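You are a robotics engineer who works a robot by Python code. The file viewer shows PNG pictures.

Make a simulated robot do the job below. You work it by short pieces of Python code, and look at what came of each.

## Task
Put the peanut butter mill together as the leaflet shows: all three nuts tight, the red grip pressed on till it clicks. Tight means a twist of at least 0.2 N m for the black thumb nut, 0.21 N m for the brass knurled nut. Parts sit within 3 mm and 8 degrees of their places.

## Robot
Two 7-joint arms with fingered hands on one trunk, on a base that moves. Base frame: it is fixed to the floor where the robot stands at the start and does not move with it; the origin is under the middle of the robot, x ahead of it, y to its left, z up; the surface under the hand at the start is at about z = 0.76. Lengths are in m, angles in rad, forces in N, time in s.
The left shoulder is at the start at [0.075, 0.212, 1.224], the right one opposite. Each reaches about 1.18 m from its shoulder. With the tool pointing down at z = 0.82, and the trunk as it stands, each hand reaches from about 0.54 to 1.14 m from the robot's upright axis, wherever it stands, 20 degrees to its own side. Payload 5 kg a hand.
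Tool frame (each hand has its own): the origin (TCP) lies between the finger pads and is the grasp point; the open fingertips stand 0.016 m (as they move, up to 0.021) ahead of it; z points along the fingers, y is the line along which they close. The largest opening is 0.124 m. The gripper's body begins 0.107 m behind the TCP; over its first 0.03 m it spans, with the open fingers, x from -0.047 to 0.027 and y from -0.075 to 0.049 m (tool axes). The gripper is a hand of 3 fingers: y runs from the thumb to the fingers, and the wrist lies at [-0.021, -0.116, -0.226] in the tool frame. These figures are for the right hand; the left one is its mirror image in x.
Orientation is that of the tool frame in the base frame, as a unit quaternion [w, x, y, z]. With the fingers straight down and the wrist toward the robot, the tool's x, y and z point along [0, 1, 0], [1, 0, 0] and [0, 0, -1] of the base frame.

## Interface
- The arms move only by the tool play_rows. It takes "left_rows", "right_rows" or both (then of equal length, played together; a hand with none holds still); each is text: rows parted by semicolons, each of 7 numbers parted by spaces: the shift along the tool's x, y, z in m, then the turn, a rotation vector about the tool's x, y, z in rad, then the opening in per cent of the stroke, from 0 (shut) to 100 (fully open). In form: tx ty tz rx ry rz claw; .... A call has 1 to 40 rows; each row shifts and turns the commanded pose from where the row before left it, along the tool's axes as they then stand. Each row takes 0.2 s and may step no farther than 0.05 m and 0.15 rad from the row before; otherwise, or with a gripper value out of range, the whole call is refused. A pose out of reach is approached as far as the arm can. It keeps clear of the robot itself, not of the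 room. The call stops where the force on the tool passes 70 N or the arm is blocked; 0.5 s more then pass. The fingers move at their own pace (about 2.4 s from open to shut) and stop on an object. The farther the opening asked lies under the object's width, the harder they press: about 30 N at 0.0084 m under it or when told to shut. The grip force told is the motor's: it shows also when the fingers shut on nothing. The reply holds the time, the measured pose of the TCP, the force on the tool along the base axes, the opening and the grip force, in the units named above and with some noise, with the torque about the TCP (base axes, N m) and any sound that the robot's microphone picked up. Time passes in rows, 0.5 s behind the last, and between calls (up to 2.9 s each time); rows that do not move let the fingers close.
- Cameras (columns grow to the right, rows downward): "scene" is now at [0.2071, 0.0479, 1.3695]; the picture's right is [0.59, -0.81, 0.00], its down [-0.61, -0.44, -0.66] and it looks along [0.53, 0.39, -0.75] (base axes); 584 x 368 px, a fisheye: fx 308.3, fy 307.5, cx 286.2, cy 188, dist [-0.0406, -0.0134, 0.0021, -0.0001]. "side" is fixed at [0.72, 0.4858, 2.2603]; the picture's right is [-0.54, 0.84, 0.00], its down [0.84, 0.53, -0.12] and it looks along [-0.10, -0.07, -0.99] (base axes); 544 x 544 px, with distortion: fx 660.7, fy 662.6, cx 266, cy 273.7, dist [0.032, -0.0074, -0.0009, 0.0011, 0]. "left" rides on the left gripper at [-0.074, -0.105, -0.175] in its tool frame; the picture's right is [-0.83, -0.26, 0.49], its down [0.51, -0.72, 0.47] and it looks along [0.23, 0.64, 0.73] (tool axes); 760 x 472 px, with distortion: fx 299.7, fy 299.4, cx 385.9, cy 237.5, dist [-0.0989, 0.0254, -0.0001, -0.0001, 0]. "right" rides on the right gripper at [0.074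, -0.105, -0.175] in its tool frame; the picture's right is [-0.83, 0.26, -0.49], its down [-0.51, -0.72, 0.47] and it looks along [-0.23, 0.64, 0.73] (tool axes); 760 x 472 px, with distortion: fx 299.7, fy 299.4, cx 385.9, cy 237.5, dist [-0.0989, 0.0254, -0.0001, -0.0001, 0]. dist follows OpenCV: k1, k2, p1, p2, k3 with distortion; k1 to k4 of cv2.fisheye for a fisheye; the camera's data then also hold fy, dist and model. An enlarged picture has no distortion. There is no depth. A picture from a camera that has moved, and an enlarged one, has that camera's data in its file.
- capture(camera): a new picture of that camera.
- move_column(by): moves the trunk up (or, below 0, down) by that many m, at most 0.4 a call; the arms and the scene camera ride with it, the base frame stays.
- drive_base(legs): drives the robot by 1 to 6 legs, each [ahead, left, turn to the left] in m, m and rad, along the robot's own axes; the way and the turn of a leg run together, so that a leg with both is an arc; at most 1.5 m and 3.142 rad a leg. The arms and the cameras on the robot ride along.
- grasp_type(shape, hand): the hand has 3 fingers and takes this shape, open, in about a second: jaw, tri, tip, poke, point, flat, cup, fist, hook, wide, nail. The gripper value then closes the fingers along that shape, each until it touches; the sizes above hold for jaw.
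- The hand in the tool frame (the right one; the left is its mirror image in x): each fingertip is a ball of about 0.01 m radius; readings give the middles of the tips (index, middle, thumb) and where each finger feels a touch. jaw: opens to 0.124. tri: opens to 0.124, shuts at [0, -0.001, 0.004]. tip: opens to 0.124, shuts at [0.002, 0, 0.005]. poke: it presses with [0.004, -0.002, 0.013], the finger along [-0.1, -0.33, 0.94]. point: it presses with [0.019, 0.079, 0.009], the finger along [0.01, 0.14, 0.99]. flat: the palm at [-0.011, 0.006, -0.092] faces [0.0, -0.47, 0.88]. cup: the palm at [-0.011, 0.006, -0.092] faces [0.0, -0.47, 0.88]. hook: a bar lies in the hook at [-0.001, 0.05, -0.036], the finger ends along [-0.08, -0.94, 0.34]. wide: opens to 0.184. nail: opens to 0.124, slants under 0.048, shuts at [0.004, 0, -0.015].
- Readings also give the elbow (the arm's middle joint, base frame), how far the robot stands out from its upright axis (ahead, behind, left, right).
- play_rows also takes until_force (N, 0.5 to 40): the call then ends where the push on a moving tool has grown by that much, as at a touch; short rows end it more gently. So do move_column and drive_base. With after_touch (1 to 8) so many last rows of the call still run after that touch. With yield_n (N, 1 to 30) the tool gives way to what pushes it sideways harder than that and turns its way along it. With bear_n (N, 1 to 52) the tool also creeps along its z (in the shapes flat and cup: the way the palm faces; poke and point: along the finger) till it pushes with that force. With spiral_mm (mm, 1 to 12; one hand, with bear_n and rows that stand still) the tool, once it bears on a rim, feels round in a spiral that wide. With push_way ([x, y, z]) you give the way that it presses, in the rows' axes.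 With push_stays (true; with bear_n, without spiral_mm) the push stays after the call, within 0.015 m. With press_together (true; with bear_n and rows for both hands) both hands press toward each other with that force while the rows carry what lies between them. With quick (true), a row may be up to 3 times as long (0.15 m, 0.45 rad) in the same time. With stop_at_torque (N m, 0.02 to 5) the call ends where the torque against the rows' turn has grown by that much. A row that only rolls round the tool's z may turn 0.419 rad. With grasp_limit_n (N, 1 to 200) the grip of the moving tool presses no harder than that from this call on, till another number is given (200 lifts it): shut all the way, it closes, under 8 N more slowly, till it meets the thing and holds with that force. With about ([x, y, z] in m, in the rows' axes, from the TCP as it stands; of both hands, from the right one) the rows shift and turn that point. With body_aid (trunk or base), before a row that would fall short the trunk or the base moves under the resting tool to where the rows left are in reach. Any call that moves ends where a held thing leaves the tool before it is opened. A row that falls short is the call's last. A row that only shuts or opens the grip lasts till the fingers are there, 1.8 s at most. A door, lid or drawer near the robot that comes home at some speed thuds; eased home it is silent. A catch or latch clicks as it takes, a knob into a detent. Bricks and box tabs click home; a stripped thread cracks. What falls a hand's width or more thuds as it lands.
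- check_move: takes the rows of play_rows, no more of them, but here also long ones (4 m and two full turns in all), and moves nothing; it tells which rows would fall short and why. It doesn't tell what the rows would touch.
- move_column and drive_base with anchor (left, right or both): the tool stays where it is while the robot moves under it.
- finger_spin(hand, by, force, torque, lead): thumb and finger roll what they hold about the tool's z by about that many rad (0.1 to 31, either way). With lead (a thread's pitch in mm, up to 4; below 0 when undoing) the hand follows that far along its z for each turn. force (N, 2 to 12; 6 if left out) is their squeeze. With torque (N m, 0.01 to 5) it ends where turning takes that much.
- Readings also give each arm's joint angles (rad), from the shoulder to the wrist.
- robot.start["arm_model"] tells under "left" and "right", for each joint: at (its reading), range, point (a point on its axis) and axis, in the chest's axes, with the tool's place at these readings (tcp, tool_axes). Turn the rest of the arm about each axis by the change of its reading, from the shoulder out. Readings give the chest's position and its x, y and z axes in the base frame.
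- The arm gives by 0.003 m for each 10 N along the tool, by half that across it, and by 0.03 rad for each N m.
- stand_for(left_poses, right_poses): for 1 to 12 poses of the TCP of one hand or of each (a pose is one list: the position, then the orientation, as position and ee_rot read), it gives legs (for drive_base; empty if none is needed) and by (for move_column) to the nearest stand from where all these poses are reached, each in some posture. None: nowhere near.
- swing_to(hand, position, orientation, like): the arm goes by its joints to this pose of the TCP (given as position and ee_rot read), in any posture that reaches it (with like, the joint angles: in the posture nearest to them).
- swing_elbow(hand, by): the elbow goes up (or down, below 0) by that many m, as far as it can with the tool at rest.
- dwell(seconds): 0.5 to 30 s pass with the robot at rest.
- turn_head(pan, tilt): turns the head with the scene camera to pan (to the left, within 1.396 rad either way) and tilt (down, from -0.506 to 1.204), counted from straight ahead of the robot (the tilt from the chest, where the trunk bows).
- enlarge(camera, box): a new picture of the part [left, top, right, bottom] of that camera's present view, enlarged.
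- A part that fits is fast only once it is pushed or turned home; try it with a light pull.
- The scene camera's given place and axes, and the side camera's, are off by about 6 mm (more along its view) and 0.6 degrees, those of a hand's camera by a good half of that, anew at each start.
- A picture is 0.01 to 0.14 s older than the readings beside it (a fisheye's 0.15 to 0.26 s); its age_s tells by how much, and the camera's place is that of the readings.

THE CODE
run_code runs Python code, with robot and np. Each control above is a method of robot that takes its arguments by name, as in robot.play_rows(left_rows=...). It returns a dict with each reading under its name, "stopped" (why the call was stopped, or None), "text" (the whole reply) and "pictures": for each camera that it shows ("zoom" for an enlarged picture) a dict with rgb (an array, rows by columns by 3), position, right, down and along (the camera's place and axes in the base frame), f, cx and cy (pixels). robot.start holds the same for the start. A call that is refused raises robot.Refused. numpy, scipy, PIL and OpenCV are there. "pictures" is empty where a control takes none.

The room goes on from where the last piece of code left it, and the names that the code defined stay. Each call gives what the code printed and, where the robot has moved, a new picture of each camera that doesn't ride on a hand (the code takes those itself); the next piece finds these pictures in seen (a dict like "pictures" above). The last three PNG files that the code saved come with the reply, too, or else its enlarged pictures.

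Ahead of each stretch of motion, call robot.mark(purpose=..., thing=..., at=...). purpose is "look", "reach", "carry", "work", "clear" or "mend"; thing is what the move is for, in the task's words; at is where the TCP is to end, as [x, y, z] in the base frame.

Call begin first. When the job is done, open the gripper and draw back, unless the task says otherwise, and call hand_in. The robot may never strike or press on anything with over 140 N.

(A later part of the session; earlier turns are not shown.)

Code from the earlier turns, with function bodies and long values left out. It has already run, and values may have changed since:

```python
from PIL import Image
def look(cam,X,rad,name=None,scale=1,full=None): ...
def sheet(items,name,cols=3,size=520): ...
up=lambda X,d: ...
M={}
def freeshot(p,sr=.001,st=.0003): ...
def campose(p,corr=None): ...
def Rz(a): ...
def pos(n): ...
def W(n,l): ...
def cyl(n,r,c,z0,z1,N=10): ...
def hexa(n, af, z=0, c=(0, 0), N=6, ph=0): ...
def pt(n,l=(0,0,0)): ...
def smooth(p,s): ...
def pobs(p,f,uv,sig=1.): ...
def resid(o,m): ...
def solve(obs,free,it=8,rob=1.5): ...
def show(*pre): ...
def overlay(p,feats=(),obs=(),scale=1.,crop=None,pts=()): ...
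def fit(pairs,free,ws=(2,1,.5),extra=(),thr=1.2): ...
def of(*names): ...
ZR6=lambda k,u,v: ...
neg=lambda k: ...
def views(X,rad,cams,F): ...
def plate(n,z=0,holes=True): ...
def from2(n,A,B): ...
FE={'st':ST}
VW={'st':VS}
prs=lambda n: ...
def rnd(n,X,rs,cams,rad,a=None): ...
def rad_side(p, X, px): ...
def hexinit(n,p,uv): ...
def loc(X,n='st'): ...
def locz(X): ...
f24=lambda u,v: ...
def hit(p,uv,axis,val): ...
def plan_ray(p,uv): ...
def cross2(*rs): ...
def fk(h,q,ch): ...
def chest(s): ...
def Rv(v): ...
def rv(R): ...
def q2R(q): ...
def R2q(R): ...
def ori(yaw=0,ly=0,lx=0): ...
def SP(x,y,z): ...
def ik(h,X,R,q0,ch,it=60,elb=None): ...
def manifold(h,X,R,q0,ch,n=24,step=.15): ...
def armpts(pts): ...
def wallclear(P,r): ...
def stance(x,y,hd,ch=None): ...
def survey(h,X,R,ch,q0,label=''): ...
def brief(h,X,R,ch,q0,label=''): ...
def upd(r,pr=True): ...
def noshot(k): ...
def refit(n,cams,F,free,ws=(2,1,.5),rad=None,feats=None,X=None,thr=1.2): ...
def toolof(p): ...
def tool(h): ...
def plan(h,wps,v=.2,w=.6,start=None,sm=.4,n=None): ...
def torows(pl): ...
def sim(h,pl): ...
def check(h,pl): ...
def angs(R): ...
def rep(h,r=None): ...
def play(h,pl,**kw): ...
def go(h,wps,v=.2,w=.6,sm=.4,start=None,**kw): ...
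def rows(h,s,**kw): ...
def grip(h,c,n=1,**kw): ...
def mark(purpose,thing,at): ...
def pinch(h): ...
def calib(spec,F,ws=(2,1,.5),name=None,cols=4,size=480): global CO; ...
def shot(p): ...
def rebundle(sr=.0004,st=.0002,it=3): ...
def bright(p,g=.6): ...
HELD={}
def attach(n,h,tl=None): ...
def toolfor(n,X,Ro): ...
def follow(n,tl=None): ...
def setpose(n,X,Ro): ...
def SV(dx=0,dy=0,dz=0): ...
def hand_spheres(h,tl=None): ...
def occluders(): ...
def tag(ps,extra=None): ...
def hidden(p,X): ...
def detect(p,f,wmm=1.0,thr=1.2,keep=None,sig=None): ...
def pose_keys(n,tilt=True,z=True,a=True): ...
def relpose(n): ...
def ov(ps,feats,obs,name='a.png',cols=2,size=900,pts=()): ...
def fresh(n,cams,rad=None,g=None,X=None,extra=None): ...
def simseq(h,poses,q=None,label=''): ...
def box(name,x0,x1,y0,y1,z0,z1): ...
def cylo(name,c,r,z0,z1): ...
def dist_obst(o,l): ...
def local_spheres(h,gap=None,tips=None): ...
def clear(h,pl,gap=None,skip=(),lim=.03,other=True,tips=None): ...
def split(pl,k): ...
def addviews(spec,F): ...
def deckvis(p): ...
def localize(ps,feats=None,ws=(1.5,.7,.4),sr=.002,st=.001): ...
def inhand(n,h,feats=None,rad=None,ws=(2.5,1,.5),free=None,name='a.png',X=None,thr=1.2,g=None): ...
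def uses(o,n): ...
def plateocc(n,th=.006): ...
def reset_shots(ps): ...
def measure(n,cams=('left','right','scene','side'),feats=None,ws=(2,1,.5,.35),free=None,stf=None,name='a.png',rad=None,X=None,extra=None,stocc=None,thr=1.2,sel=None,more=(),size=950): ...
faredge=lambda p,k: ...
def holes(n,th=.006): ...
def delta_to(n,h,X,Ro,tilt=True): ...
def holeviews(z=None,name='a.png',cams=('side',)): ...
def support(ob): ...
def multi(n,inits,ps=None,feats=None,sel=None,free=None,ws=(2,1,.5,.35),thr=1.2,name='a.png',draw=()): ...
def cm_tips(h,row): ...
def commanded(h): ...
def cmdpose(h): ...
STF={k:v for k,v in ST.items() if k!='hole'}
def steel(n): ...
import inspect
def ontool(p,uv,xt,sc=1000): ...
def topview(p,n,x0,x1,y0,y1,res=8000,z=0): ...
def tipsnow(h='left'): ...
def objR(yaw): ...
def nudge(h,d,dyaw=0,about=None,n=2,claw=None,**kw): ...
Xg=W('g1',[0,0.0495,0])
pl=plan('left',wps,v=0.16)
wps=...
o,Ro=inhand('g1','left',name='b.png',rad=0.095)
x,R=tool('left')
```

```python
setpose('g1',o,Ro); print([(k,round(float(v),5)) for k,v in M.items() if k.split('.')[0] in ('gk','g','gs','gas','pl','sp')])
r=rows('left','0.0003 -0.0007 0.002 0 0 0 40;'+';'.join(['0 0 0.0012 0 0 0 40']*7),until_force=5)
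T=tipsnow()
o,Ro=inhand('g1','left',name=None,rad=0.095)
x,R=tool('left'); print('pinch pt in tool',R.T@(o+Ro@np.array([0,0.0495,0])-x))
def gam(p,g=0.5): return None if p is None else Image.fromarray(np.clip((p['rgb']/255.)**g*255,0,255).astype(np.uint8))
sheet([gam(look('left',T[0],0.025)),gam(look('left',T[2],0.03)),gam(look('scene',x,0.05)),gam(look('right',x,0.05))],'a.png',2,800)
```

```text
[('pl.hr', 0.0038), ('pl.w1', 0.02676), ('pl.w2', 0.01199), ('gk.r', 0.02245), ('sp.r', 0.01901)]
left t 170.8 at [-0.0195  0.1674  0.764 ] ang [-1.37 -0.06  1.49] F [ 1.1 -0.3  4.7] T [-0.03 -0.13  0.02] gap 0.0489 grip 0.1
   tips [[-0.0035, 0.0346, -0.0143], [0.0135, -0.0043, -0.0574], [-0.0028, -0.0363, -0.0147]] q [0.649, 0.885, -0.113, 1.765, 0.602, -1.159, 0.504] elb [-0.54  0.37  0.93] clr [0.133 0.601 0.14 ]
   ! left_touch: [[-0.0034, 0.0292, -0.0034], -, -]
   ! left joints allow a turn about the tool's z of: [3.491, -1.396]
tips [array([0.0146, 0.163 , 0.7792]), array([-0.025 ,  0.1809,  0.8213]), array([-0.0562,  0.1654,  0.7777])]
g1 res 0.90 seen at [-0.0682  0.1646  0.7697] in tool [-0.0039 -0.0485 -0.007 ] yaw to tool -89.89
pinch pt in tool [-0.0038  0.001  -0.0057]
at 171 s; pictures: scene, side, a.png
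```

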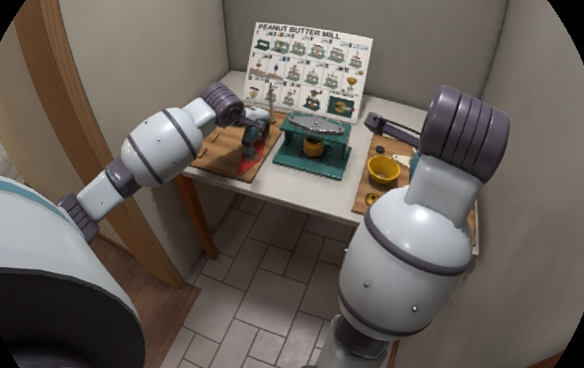

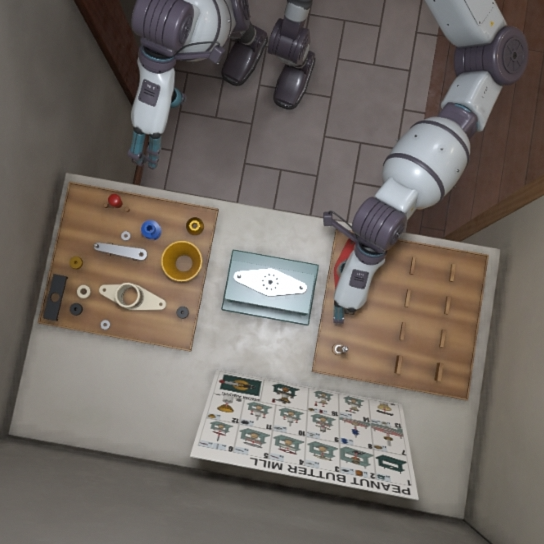

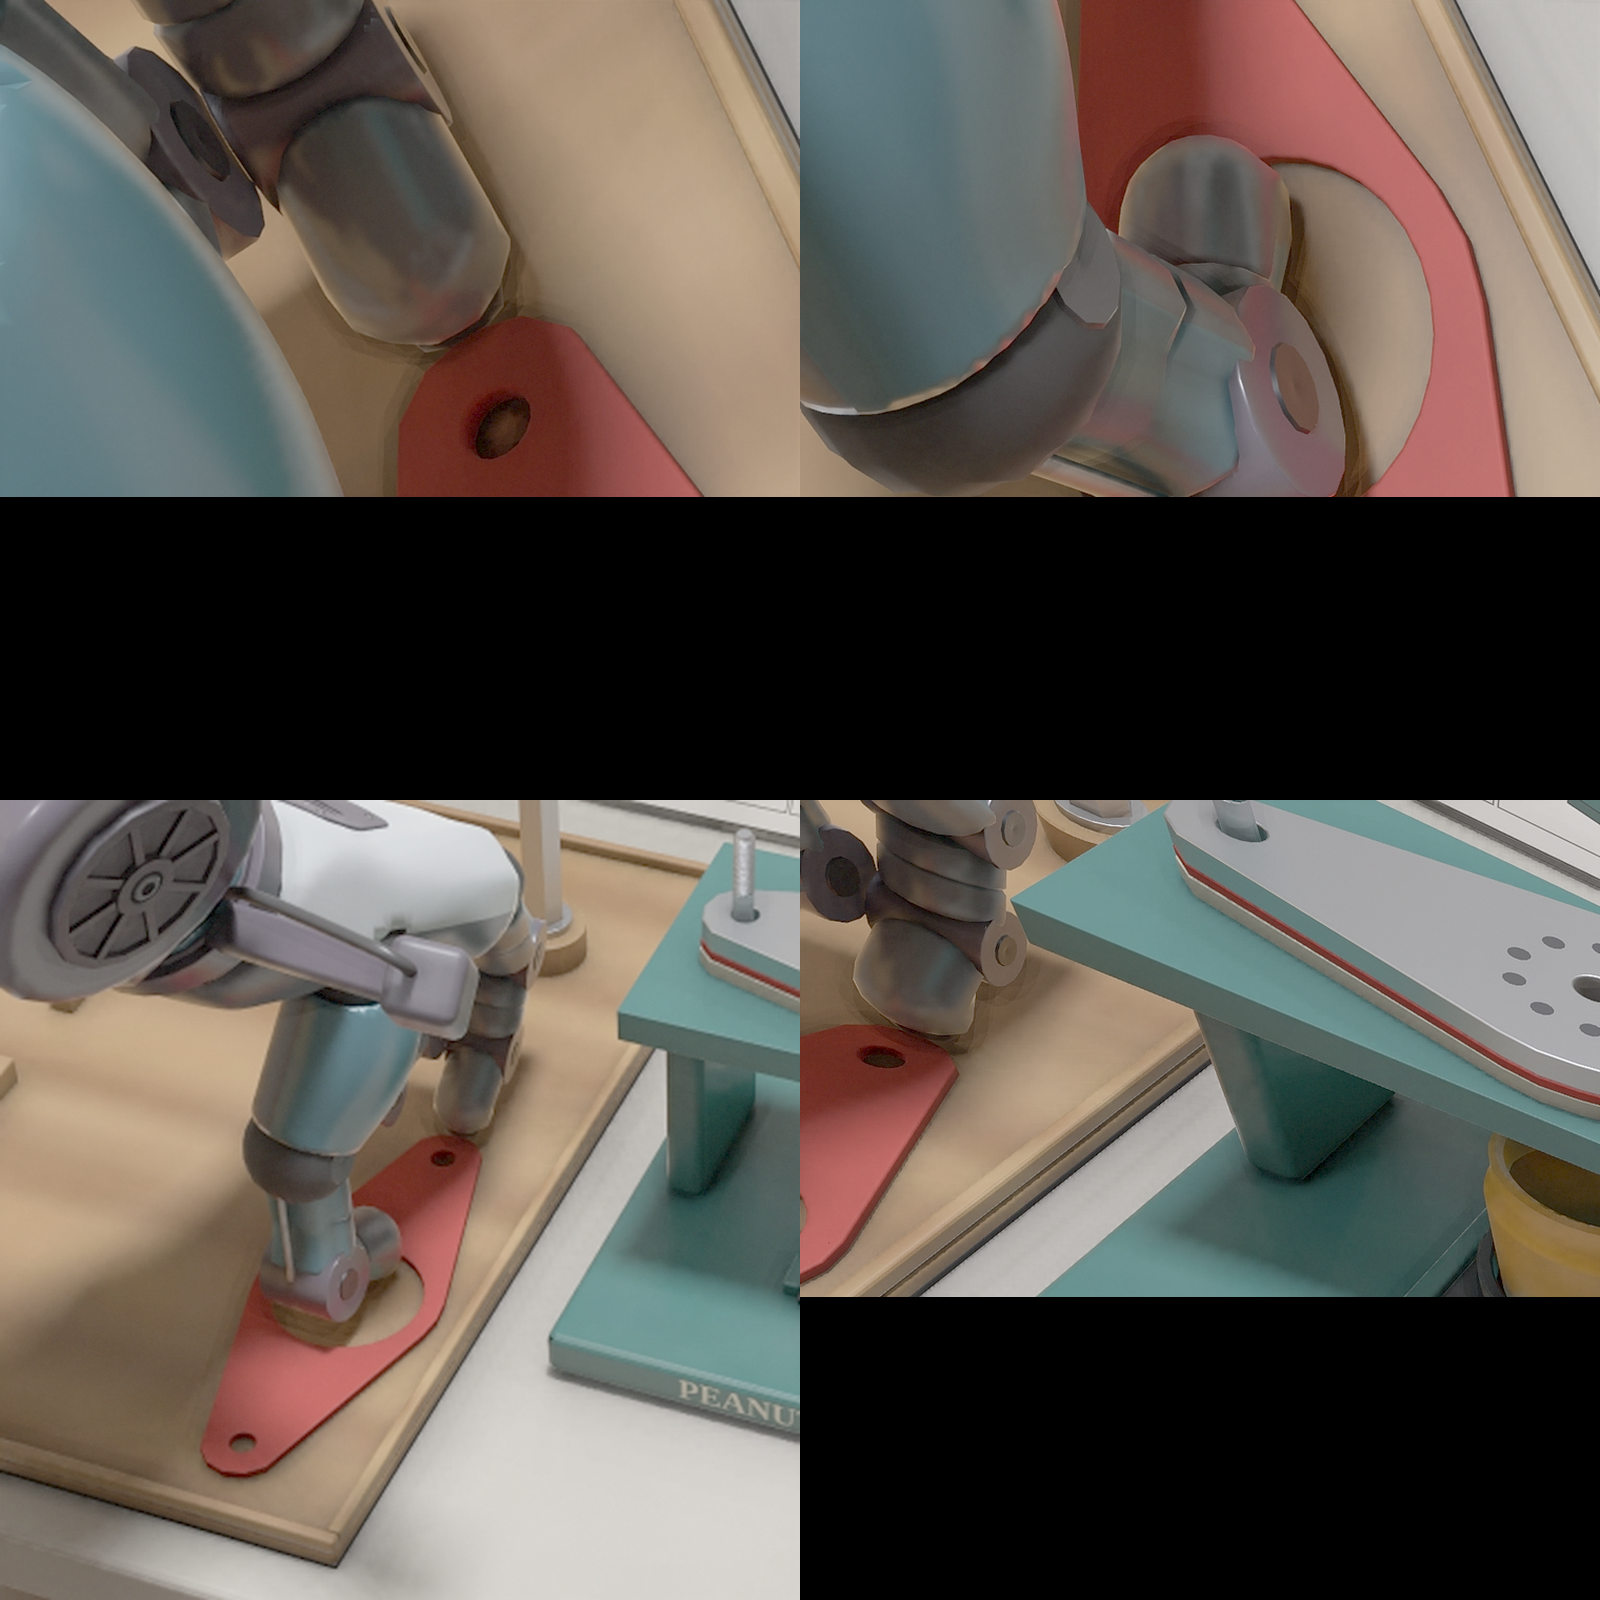

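```python
x,R=tool('left'); P=x+R@np.array([-0.0034,0.0292,-0.0034])
sheet([gam(look('left',P,0.010),0.4),gam(look('right',P,0.012),0.4)],'a.png',2,1000)
```

```text
at 171 s; pictures: a.png
```

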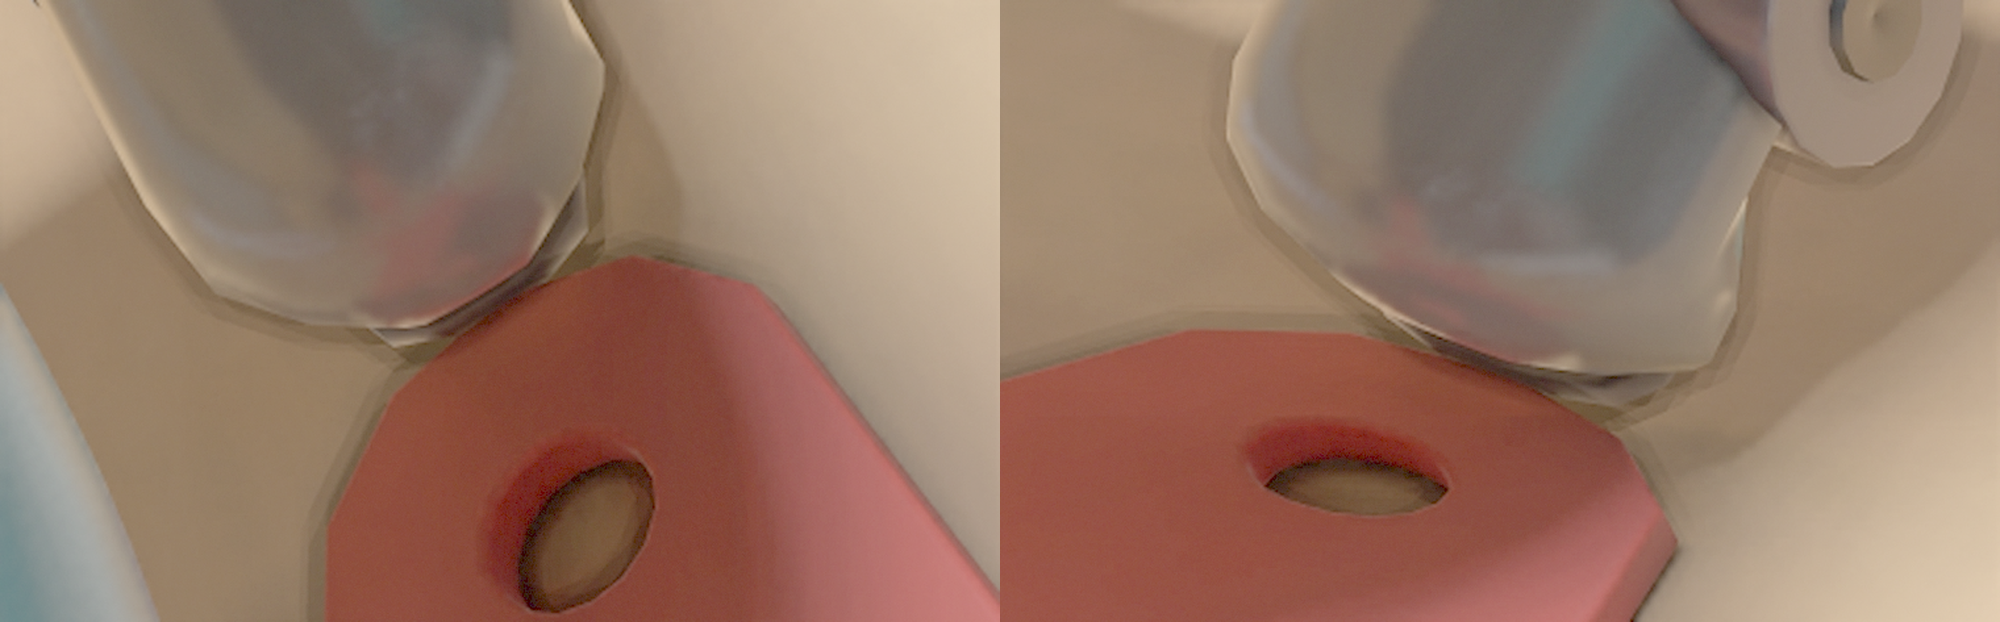

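```python
r=rows('left','0 0 -0.0035 0 0 0 40;-0.0007 0.0014 -0.0005 0 0 0 40;0 0 0 0 0 0 40')
r=rows('left',';'.join(['0 0 0.0012 0 0 0 40']*8),until_force=5)
T=tipsnow()
o,Ro=inhand('g1','left',name=None,rad=0.095)
x,R=tool('left'); print('pinch pt in tool',R.T@(o+Ro@np.array([0,0.0495,0])-x))
P=x+R@np.array([-0.0034,0.0292,-0.0034])
sheet([gam(look('left',P,0.010),0.4),gam(look('right',P,0.012),0.4)],'a.png',2,800)
```

```text
left t 171.5 at [-0.0189  0.1656  0.765 ] ang [-1.36 -0.02  1.15] F [ 0.5  0.3 -1.1] T [0.02 0.01 0.03] gap 0.0497 grip 0.1
   tips [[-0.0029, 0.0364, -0.0131], [0.0135, -0.0043, -0.0574], [-0.0028, -0.0363, -0.0147]] q [0.658, 0.885, -0.115, 1.763, 0.604, -1.168, 0.504] elb [-0.54  0.37  0.93] clr [0.133 0.601 0.141]
   ! left joints allow a turn about the tool's z of: [3.491, -1.396]
left t 173.3 at [-0.0193  0.1668  0.7615] ang [-1.34 -0.1   1.11] F [ 0.6 -0.1  0.9] T [ 0.   -0.04 -0.01] gap 0.0496 grip 0.1
   tips [[-0.003, 0.0348, -0.0129], [0.0135, -0.0043, -0.0574], [-0.0023, -0.0364, -0.0149]] q [0.658, 0.883, -0.119, 1.759, 0.602, -1.164, 0.503] elb [-0.54  0.37  0.93] clr [0.133 0.6   0.139]
   ! left_touch: [[-0.0068, 0.0313, -0.002], -, -]
   ! left joints allow a turn about the tool's z of: [3.491, -1.396]
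   ! stopped in row 6 (left hand): the force on the tool changed by as much as was asked; the commanded pose now lies on the row's line, as far along as the tool got
tips [array([0.0152, 0.1629, 0.7751]), array([-0.0244,  0.1803,  0.8188]), array([-0.056 ,  0.1653,  0.7757])]
g1 res 1.03 seen at [-0.0691  0.1652  0.7683] in tool [-0.0027 -0.0497 -0.0078] yaw to tool -89.74
pinch pt in tool [-0.0025 -0.0002 -0.0068]
at 173 s; pictures: scene, side, a.png
```

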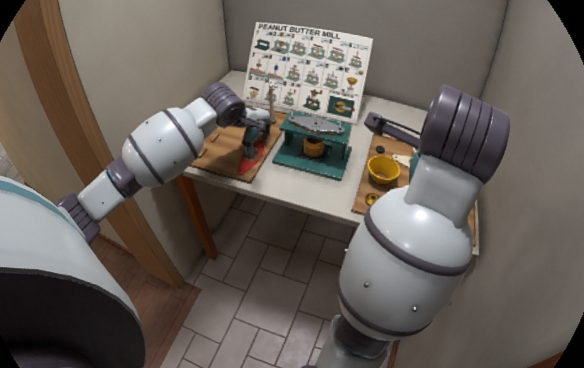

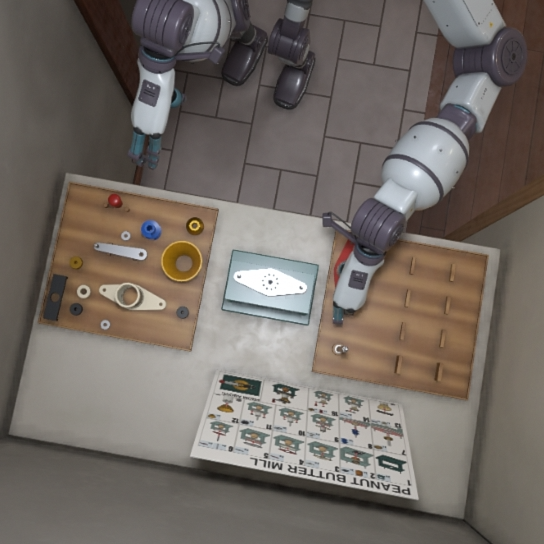

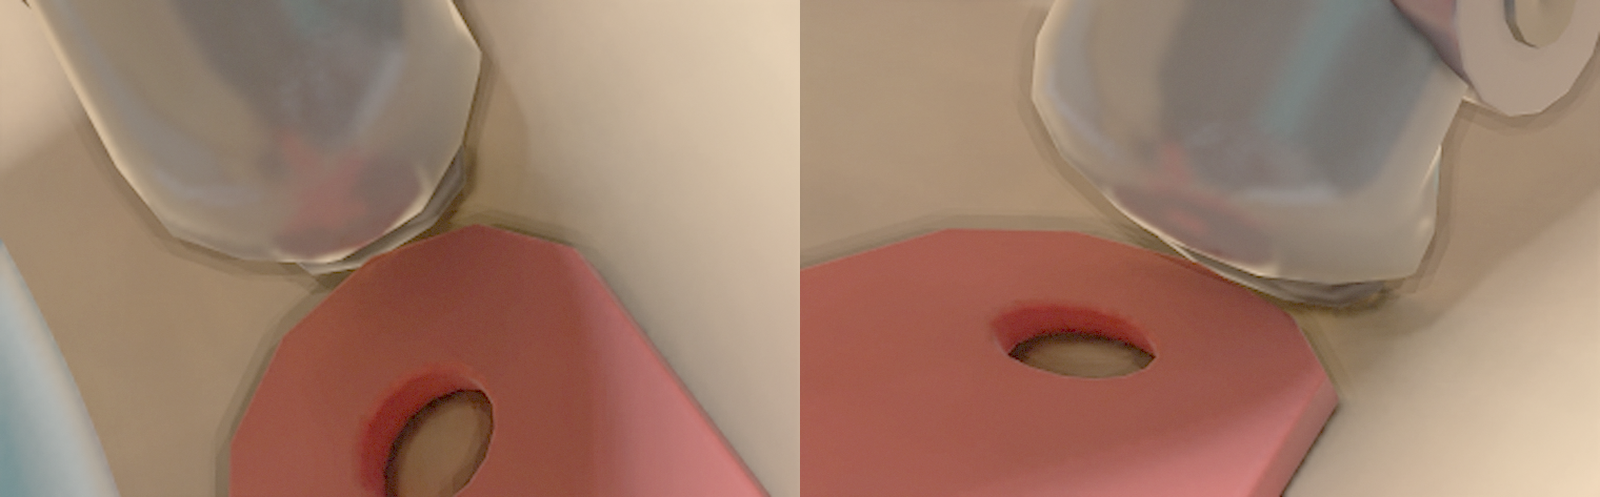

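```python
r=rows('left','0 0 0.0015 -0.012 0 0 40;0 0 0.0015 0 0 0 40')
T=tipsnow()
r=rows('left','0 0 0 0 0 0 25;0 0 0 0 0 0 25;0 0 0 0 0 0 25',grasp_limit_n=7)
T=tipsnow()
o,Ro=inhand('g1','left',name=None,rad=0.095,free=pose_keys('g1'))
x,R=tool('left'); print('pinch pt in tool',R.T@(o+Ro@np.array([0,0.0495,0])-x))
P=x+R@np.array([-0.0034,0.0292,-0.0034])
sheet([gam(look('left',P,0.012),0.4),gam(look('scene',x,0.06),0.5)],'a.png',2,800)
```

```text
left t 173.9 at [-0.0184  0.1657  0.7625] ang [-1.32  0.25  1.91] F [-0.5  1.   6.2] T [ 0.    0.   -0.05] gap 0.0495 grip 0.0
   tips [[-0.003, 0.0348, -0.0129], [0.0135, -0.0043, -0.0574], [-0.0025, -0.0347, -0.0156]] q [0.648, 0.88, -0.112, 1.763, 0.597, -1.147, 0.506] elb [-0.54  0.37  0.92] clr [0.134 0.6   0.138]
   ! left_touch: [[-0.0083, 0.0316, -0.0026], -, [0.0021, -0.0297, -0.0048]]
   ! left joints allow a turn about the tool's z of: [3.491, -3.665]
tips [array([0.0158, 0.1619, 0.7766]), array([-0.0243,  0.1796,  0.8196]), array([-0.0537,  0.164 ,  0.7769])]
left t 175.1 at [-0.0183  0.1653  0.7614] ang [-1.31  0.31  1.88] F [-0.2  0.5  5.1] T [-0.01  0.09  0.03] gap 0.0495 grip 7.0
   tips [[-0.0026, 0.0343, -0.014], [0.0128, -0.005, -0.0626], [-0.0017, -0.0342, -0.0156]] q [0.648, 0.88, -0.112, 1.761, 0.597, -1.148, 0.506] elb [-0.54  0.37  0.92] clr [0.134 0.6   0.137]
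   ! left_mean force: [-0.72, 0.52, 4.81]
   ! left_touch: [[-0.0021, 0.029, -0.0035], -, [-0.0051, -0.0278, -0.0043]]
   ! right_mean force: [-0.11, -0.05, 0.07]
   ! left joints allow a turn about the tool's z of: [3.491, -3.665]
tips [array([0.0154, 0.162 , 0.7766]), array([-0.0251,  0.1786,  0.8238]), array([-0.053 ,  0.1645,  0.7759])]
g1 res 0.73 seen at [-0.0675  0.163   0.7689] in tool [-0.0035 -0.0489 -0.0091] yaw to tool -89.22
pinch pt in tool [-0.0028  0.0006 -0.0073]
at 175 s; pictures: scene, side, a.png
```

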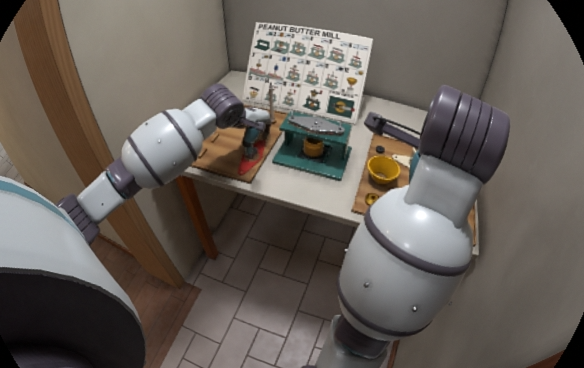

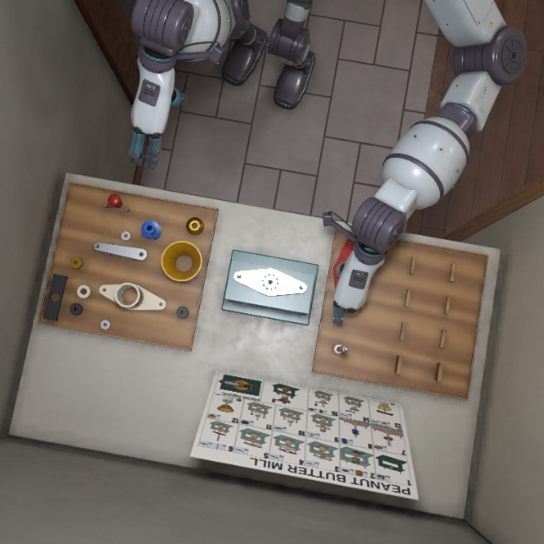

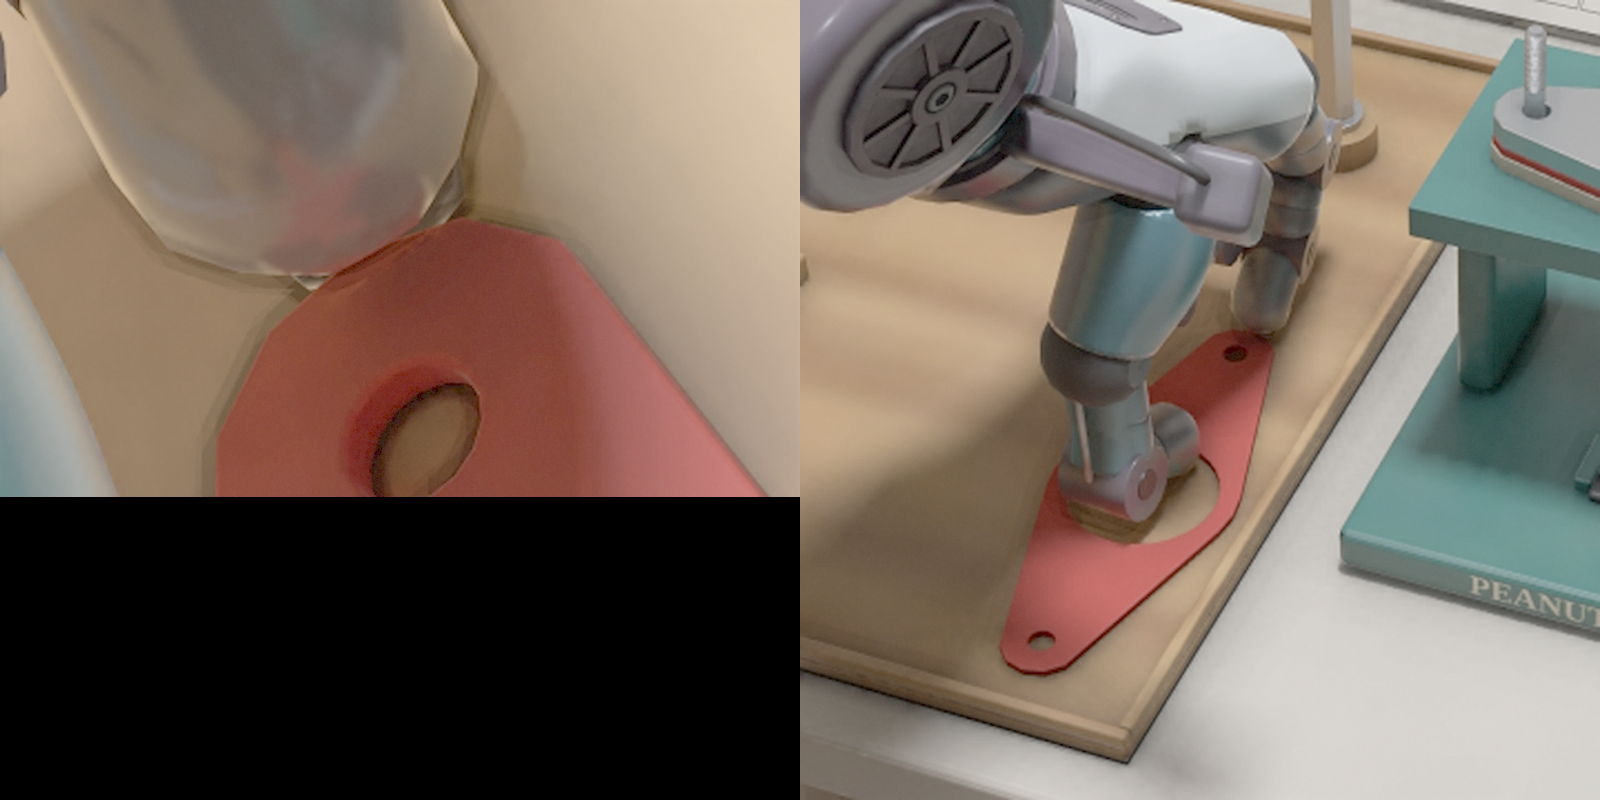

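```python
setpose('g1',o,Ro); attach('g1','left')
mark('carry','second red gasket',SP(0,-0.05,0.915))
r=rows('left','0 0 -0.002 0 0 0 25;0 0 -0.003 0 0 0 25;0 0 -0.005 0 0 0 25;0 0 -0.008 0 0 0 25;0 0 -0.008 0 0 0 25')
follow('g1')
o,Ro=inhand('g1','left',name='b.png',rad=0.095,free=pose_keys('g1')); setpose('g1',o,Ro); relpose('g1')
sheet([look('scene',pos('g1'),0.1)],'a.png',1,900)
```

```text
left t 176.5 at [-0.0194  0.1644  0.7834] ang [-1.35  0.3   1.8 ] F [0.2 0.2 0.3] T [ 0.   -0.02  0.01] gap 0.0434 grip 7.3
   tips [[-0.0031, 0.0331, -0.0145], [0.013, -0.0041, -0.0703], [-0.003, -0.0337, -0.0162]] q [0.658, 0.897, -0.099, 1.792, 0.616, -1.185, 0.513] elb [-0.54  0.38  0.93] clr [0.131 0.602 0.152]
   ! left_touch: [[-0.002, 0.0268, -0.005], -, [-0.0044, -0.0271, -0.0068]]
   ! left joints allow a turn about the tool's z of: [3.491, -1.396]
g1 res 0.65 seen at [-0.07    0.1612  0.7919] in tool [-0.0045 -0.0502 -0.01  ] yaw to tool -88.91
g1 at [-0.07    0.1612  0.7919] yaw -90.26 top leans (x,y) deg [0.82 4.2 ]
at 177 s; pictures: scene, side, b.png, a.png
```

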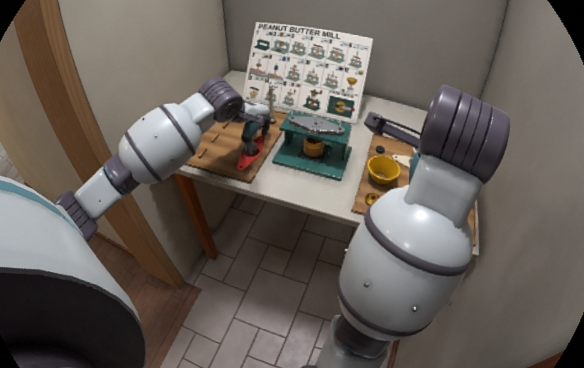

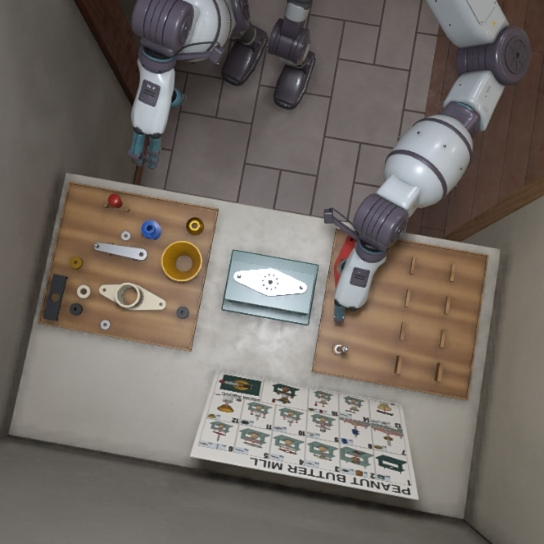

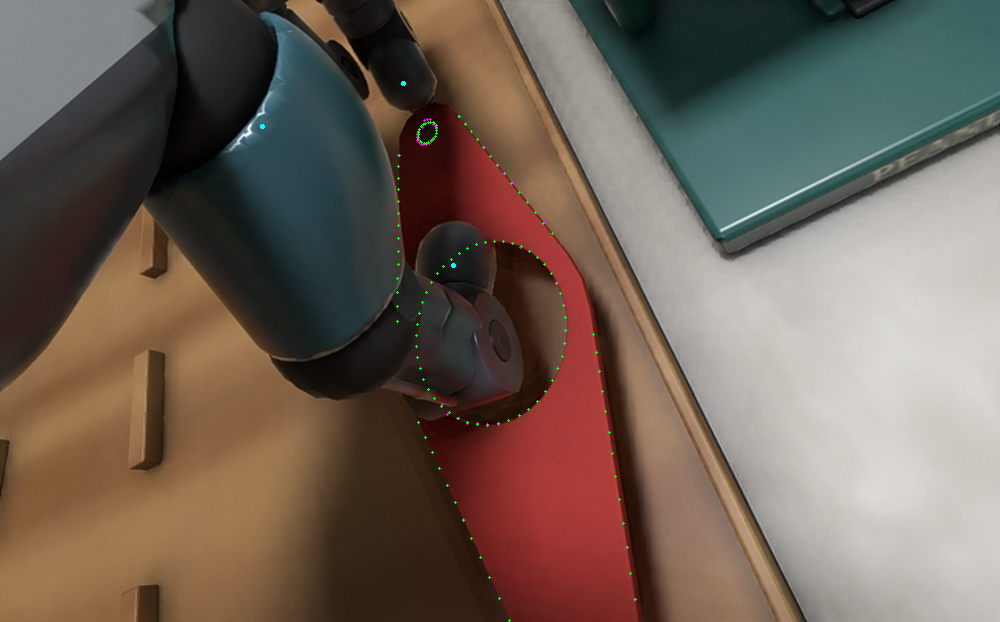

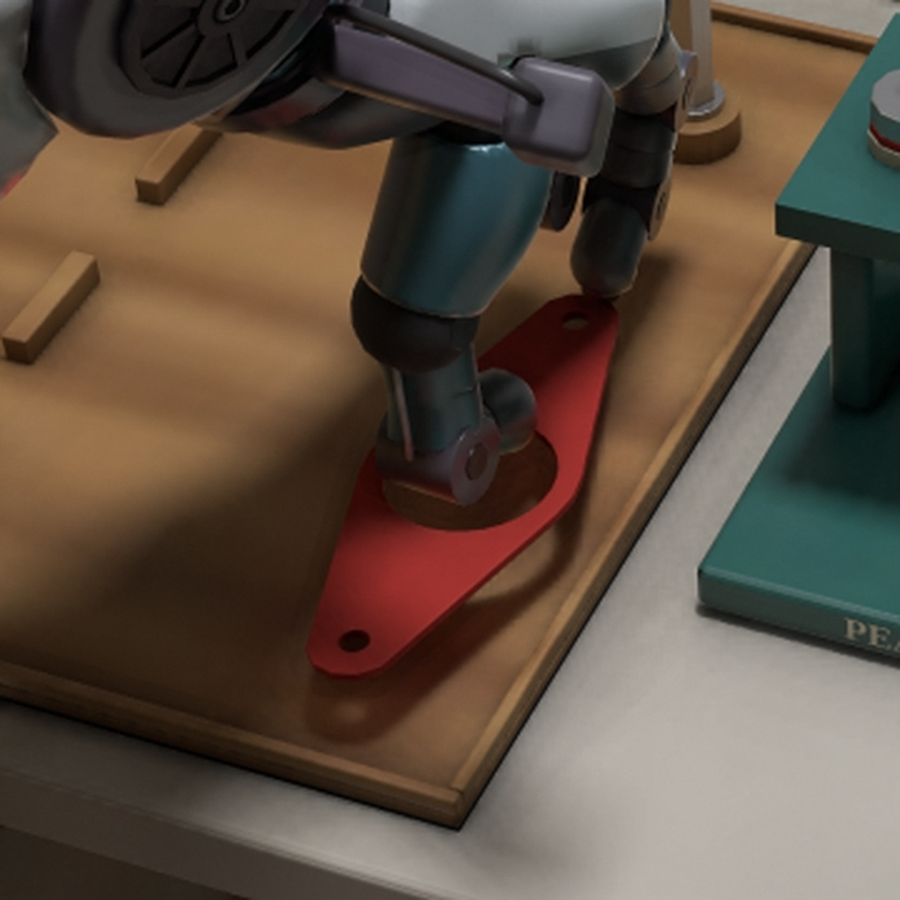

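```python
setpose('g1',o,Ro@Rz(np.pi)); attach('g1','left'); relpose('g1')
W1=toolfor('g1',SP(-0.065,0.165,0.88),objR(85)); W2=toolfor('g1',SP(-0.045,0.12,0.935),objR(50)); W3=toolfor('g1',SP(0,0.0,0.94),objR(0)); W4=toolfor('g1',SP(0,0,0.920),objR(0))
wps=[W1,W2,W3,(W4[0],W4[1],{'v':0.03})]
pl=plan('left',wps,v=0.15,w=0.6)
clear('left',pl); check('left',pl); print(angs(W4[1]),locz(W4[0]))
```

```text
g1 at [-0.07    0.1612  0.7919] yaw 89.74 top leans (x,y) deg [0.82 4.2 ]
clear: studL 22.3 mm (row 8), studR 10.4 mm (row 21), table 28.7 mm (row 1)
sim rows 21 q [ 1.29  0.73 -0.45  1.46  1.47 -1.53 -0.98] minmargin [1.67 1.14 2.12 0.66 1.39 0.47 2.02] elb [-0.36  0.26  0.99] clr [0.115 0.533 0.157]
every row is in reach
left fingertips at the last pose, as now bent (base frame): [[0.629, 0.337, 0.929], [0.625, 0.378, 0.985], [0.604, 0.398, 0.928]]
[-91.2462  -3.9264   2.5129] [ 0.004  -0.0507  0.9125]
at 177 s; pictures: scene, side
```

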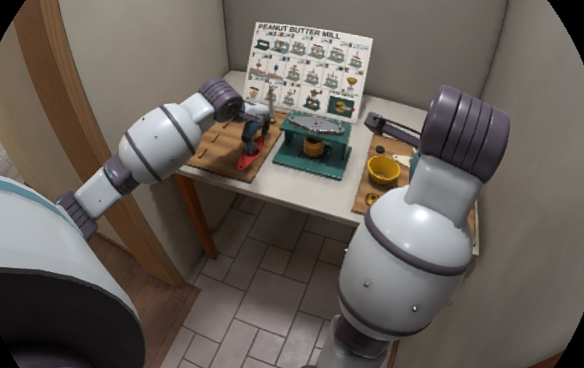

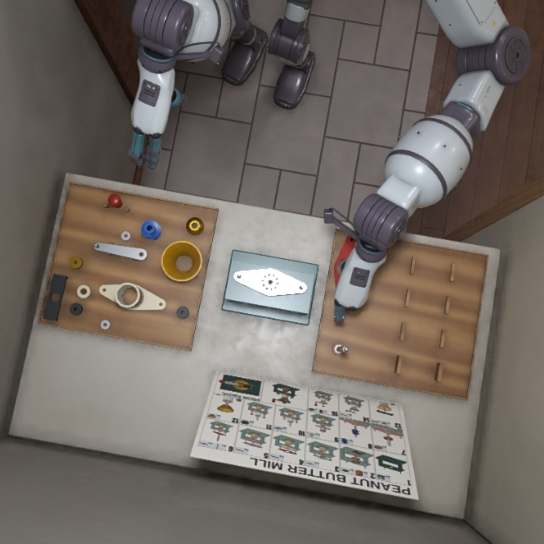

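```python
ob=measure('C',cams=('right','scene','side'),ws=(2,1,.5),stf=STF,rad=0.1,free=lambda k:False)
```

```text
res 0.67 {'right': [-4.2, -3.8, 1.5, 1.8, 0.8, -0.6], 'scene': [-0.3, -0.6, -0.1, 0.4, -0.4, 0.6], 'side': [-0.0, -0.0, 0.0, -0.0, 0.0, -0.2]}
C at [-0.0001 -0.0006  0.8822] yaw 0.02 top leans (x,y) deg [-0.12  0.02]
at 177 s; pictures: a.png
```

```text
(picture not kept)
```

```python
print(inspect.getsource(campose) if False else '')
p=VW['C'][0]; fs=list(FE['C'].values())+list(STF.values()); keys=set(freeshot(p,.01,.002))
def align(p,fs,rng=(-.016,-.008,0,.008,.016),keep=None):
    keys=set(freeshot(p,.01,.002)); s=shot(p); best=None
    for a in rng:
        for b in rng:
            for i in range(6): M[f'{s}_{i}']=0.
            M[f'{s}_0']=a; M[f'{s}_1']=b
            for w in (2,1,.5):
                ob=[detect(p,f,w,1.2,keep) for f in fs]; e=solve(ob,lambda k:k in keys,it=3)
            sc=support(ob)
            if best is None or sc>best[0]: best=(sc,[M[f'{s}_{i}'] for i in range(6)],e,ob)
    for i in range(6): M[f'{s}_{i}']=best[1][i]
    print('align',best[0],np.round(np.array(best[1])*1000,1),best[2]); return best[3]
ob=align(p,fs)
ov([p],fs,ob,'a.png',1,1100)
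print(locz(tool('right')[0]),angs(tool('right')[1]))
```

```text
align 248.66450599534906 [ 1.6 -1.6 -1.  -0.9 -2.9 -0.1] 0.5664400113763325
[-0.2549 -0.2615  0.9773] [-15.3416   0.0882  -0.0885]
at 177 s; pictures: a.png
```

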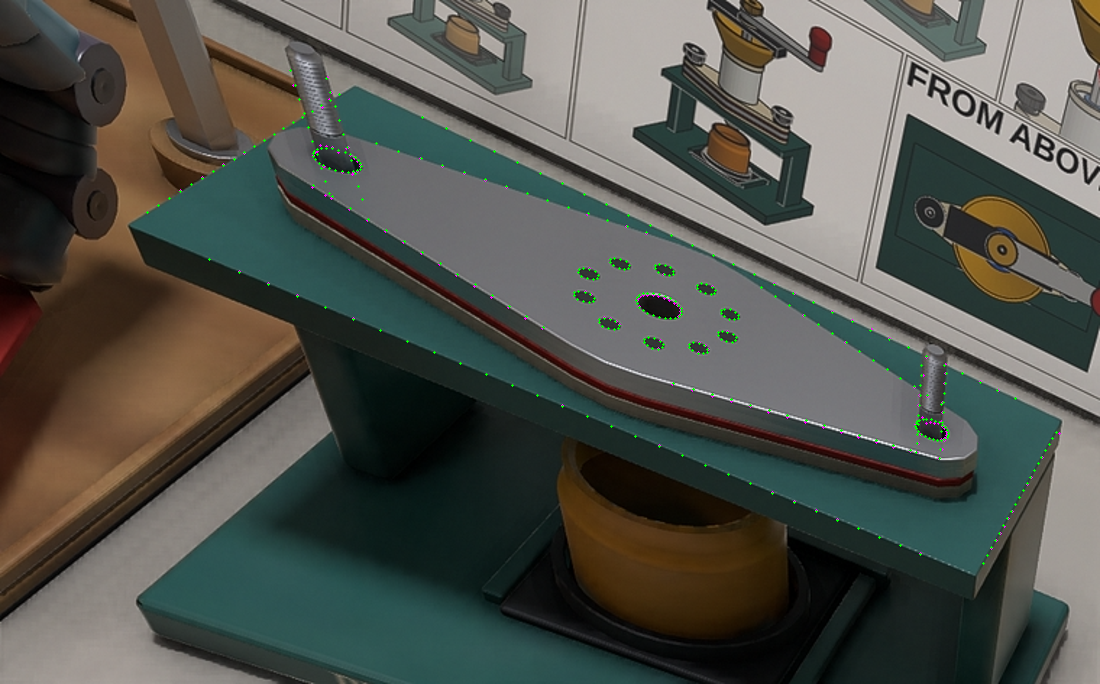

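```python
INIT={'right':[M[f'{shot(p)}_{i}'] for i in range(6)]}
def reset_shots(ps):
    for p in ps:
        for i in range(6):
            if f'{shot(p)}_{i}' in M: M[f'{shot(p)}_{i}']=INIT.get(p['cam'],[0.]*6)[i]
mark('carry','second red gasket',W4[0])
r=play('left',pl)
follow('g1'); relpose('g1')
STF2=dict(STF)
for k in list(STF): print(k,end=' ')
ob=measure('g1',ws=(2,1,.5),stf=STF,rad=0.1,stocc=plateocc('g1',0.003),sel=faredge); holes('g1',0.003)
```

```text
left t 181.2 at [ 0.0047 -0.05    0.9136] ang [-91.07  -4.06   2.28] F [-0.9 -0.4 -0.3] T [ 0.04  0.01 -0.01] gap 0.0433 grip 6.9
   tips [[-0.0031, 0.0331, -0.0145], [0.013, -0.0041, -0.0703], [-0.003, -0.0337, -0.0162]] q [1.285, 0.73, -0.438, 1.459, 1.459, -1.534, -0.979] elb [-0.36  0.26  0.99] clr [0.193 0.534 0.194]
   ! left_touch: [[-0.002, 0.0272, -0.0048], -, [-0.0046, -0.0269, -0.0077]]
   ! left joints allow a turn about the tool's z of: [2.269, -3.491]
g1 at [0.0005 0.0006 0.9213] yaw 0.18 top leans (x,y) deg [-0.14 -0.23]
near far L R sL sR res 0.48 {'left': [-1.1, -1.5, 0.8, -0.9, 0.0, 0.3], 'right': [1.8, -1.8, -0.4, -0.8, -2.4, -0.3], 'scene': [-0.1, -0.8, -0.1, 0.4, -0.4, 0.5], 'side': [-0.1, -0.2, 0.0, -0.2, 0.1, -0.0]}
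g1 at [0.0021 0.     0.9205] yaw 0.29 top leans (x,y) deg [-1.07 -0.21]
holes (mm off studs) [ 1.84  0.05 10.61] [ 2.51  0.05 10.14]
at 181 s; pictures: scene, side, a.png
```

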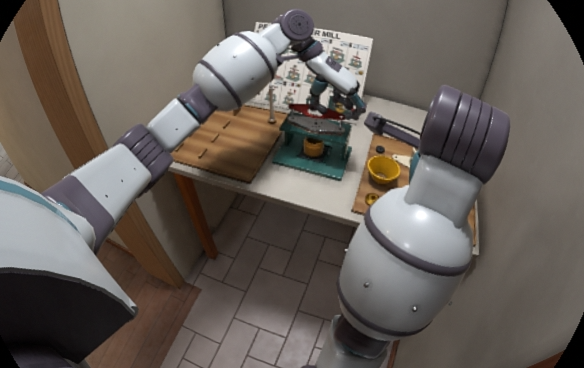

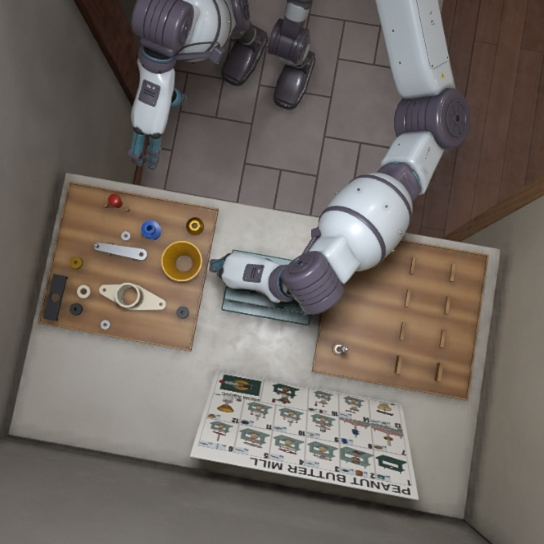

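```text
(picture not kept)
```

```python
STC=dict(STF); STC.update({'C'+k:f for k,f in FE['C'].items() if k[0] in 'pc'})
def mg1(name='a.png'):
    ob=measure('g1',cams=('left','right','scene'),ws=(1.2,.7,.4),stf=STC,rad=0.1,stocc=plateocc('g1',0.003),sel=lambda p,k: p['cam']=='left' or k not in('e2','e3'),more=[('left',SP(0,0.055,0.905),0.04),('left',SP(0,-0.06,0.905),0.03),('right',SP(0,-0.06,0.905),0.03)],name=name); holes('g1',0.003)
mg1()
```

```text
res 0.71 {'left': [-1.9, -4.1, 0.5, -0.5, -0.0, 0.5], 'right': [2.2, -2.4, -0.7, -0.8, -2.5, 0.3], 'scene': [0.1, -0.7, -0.4, 0.4, -0.1, 0.5]}
g1 at [0.0021 0.     0.9205] yaw 0.29 top leans (x,y) deg [-1.06 -0.19]
holes (mm off studs) [ 1.82  0.02 10.55] [ 2.49  0.02 10.13]
at 181 s; pictures: a.png
```

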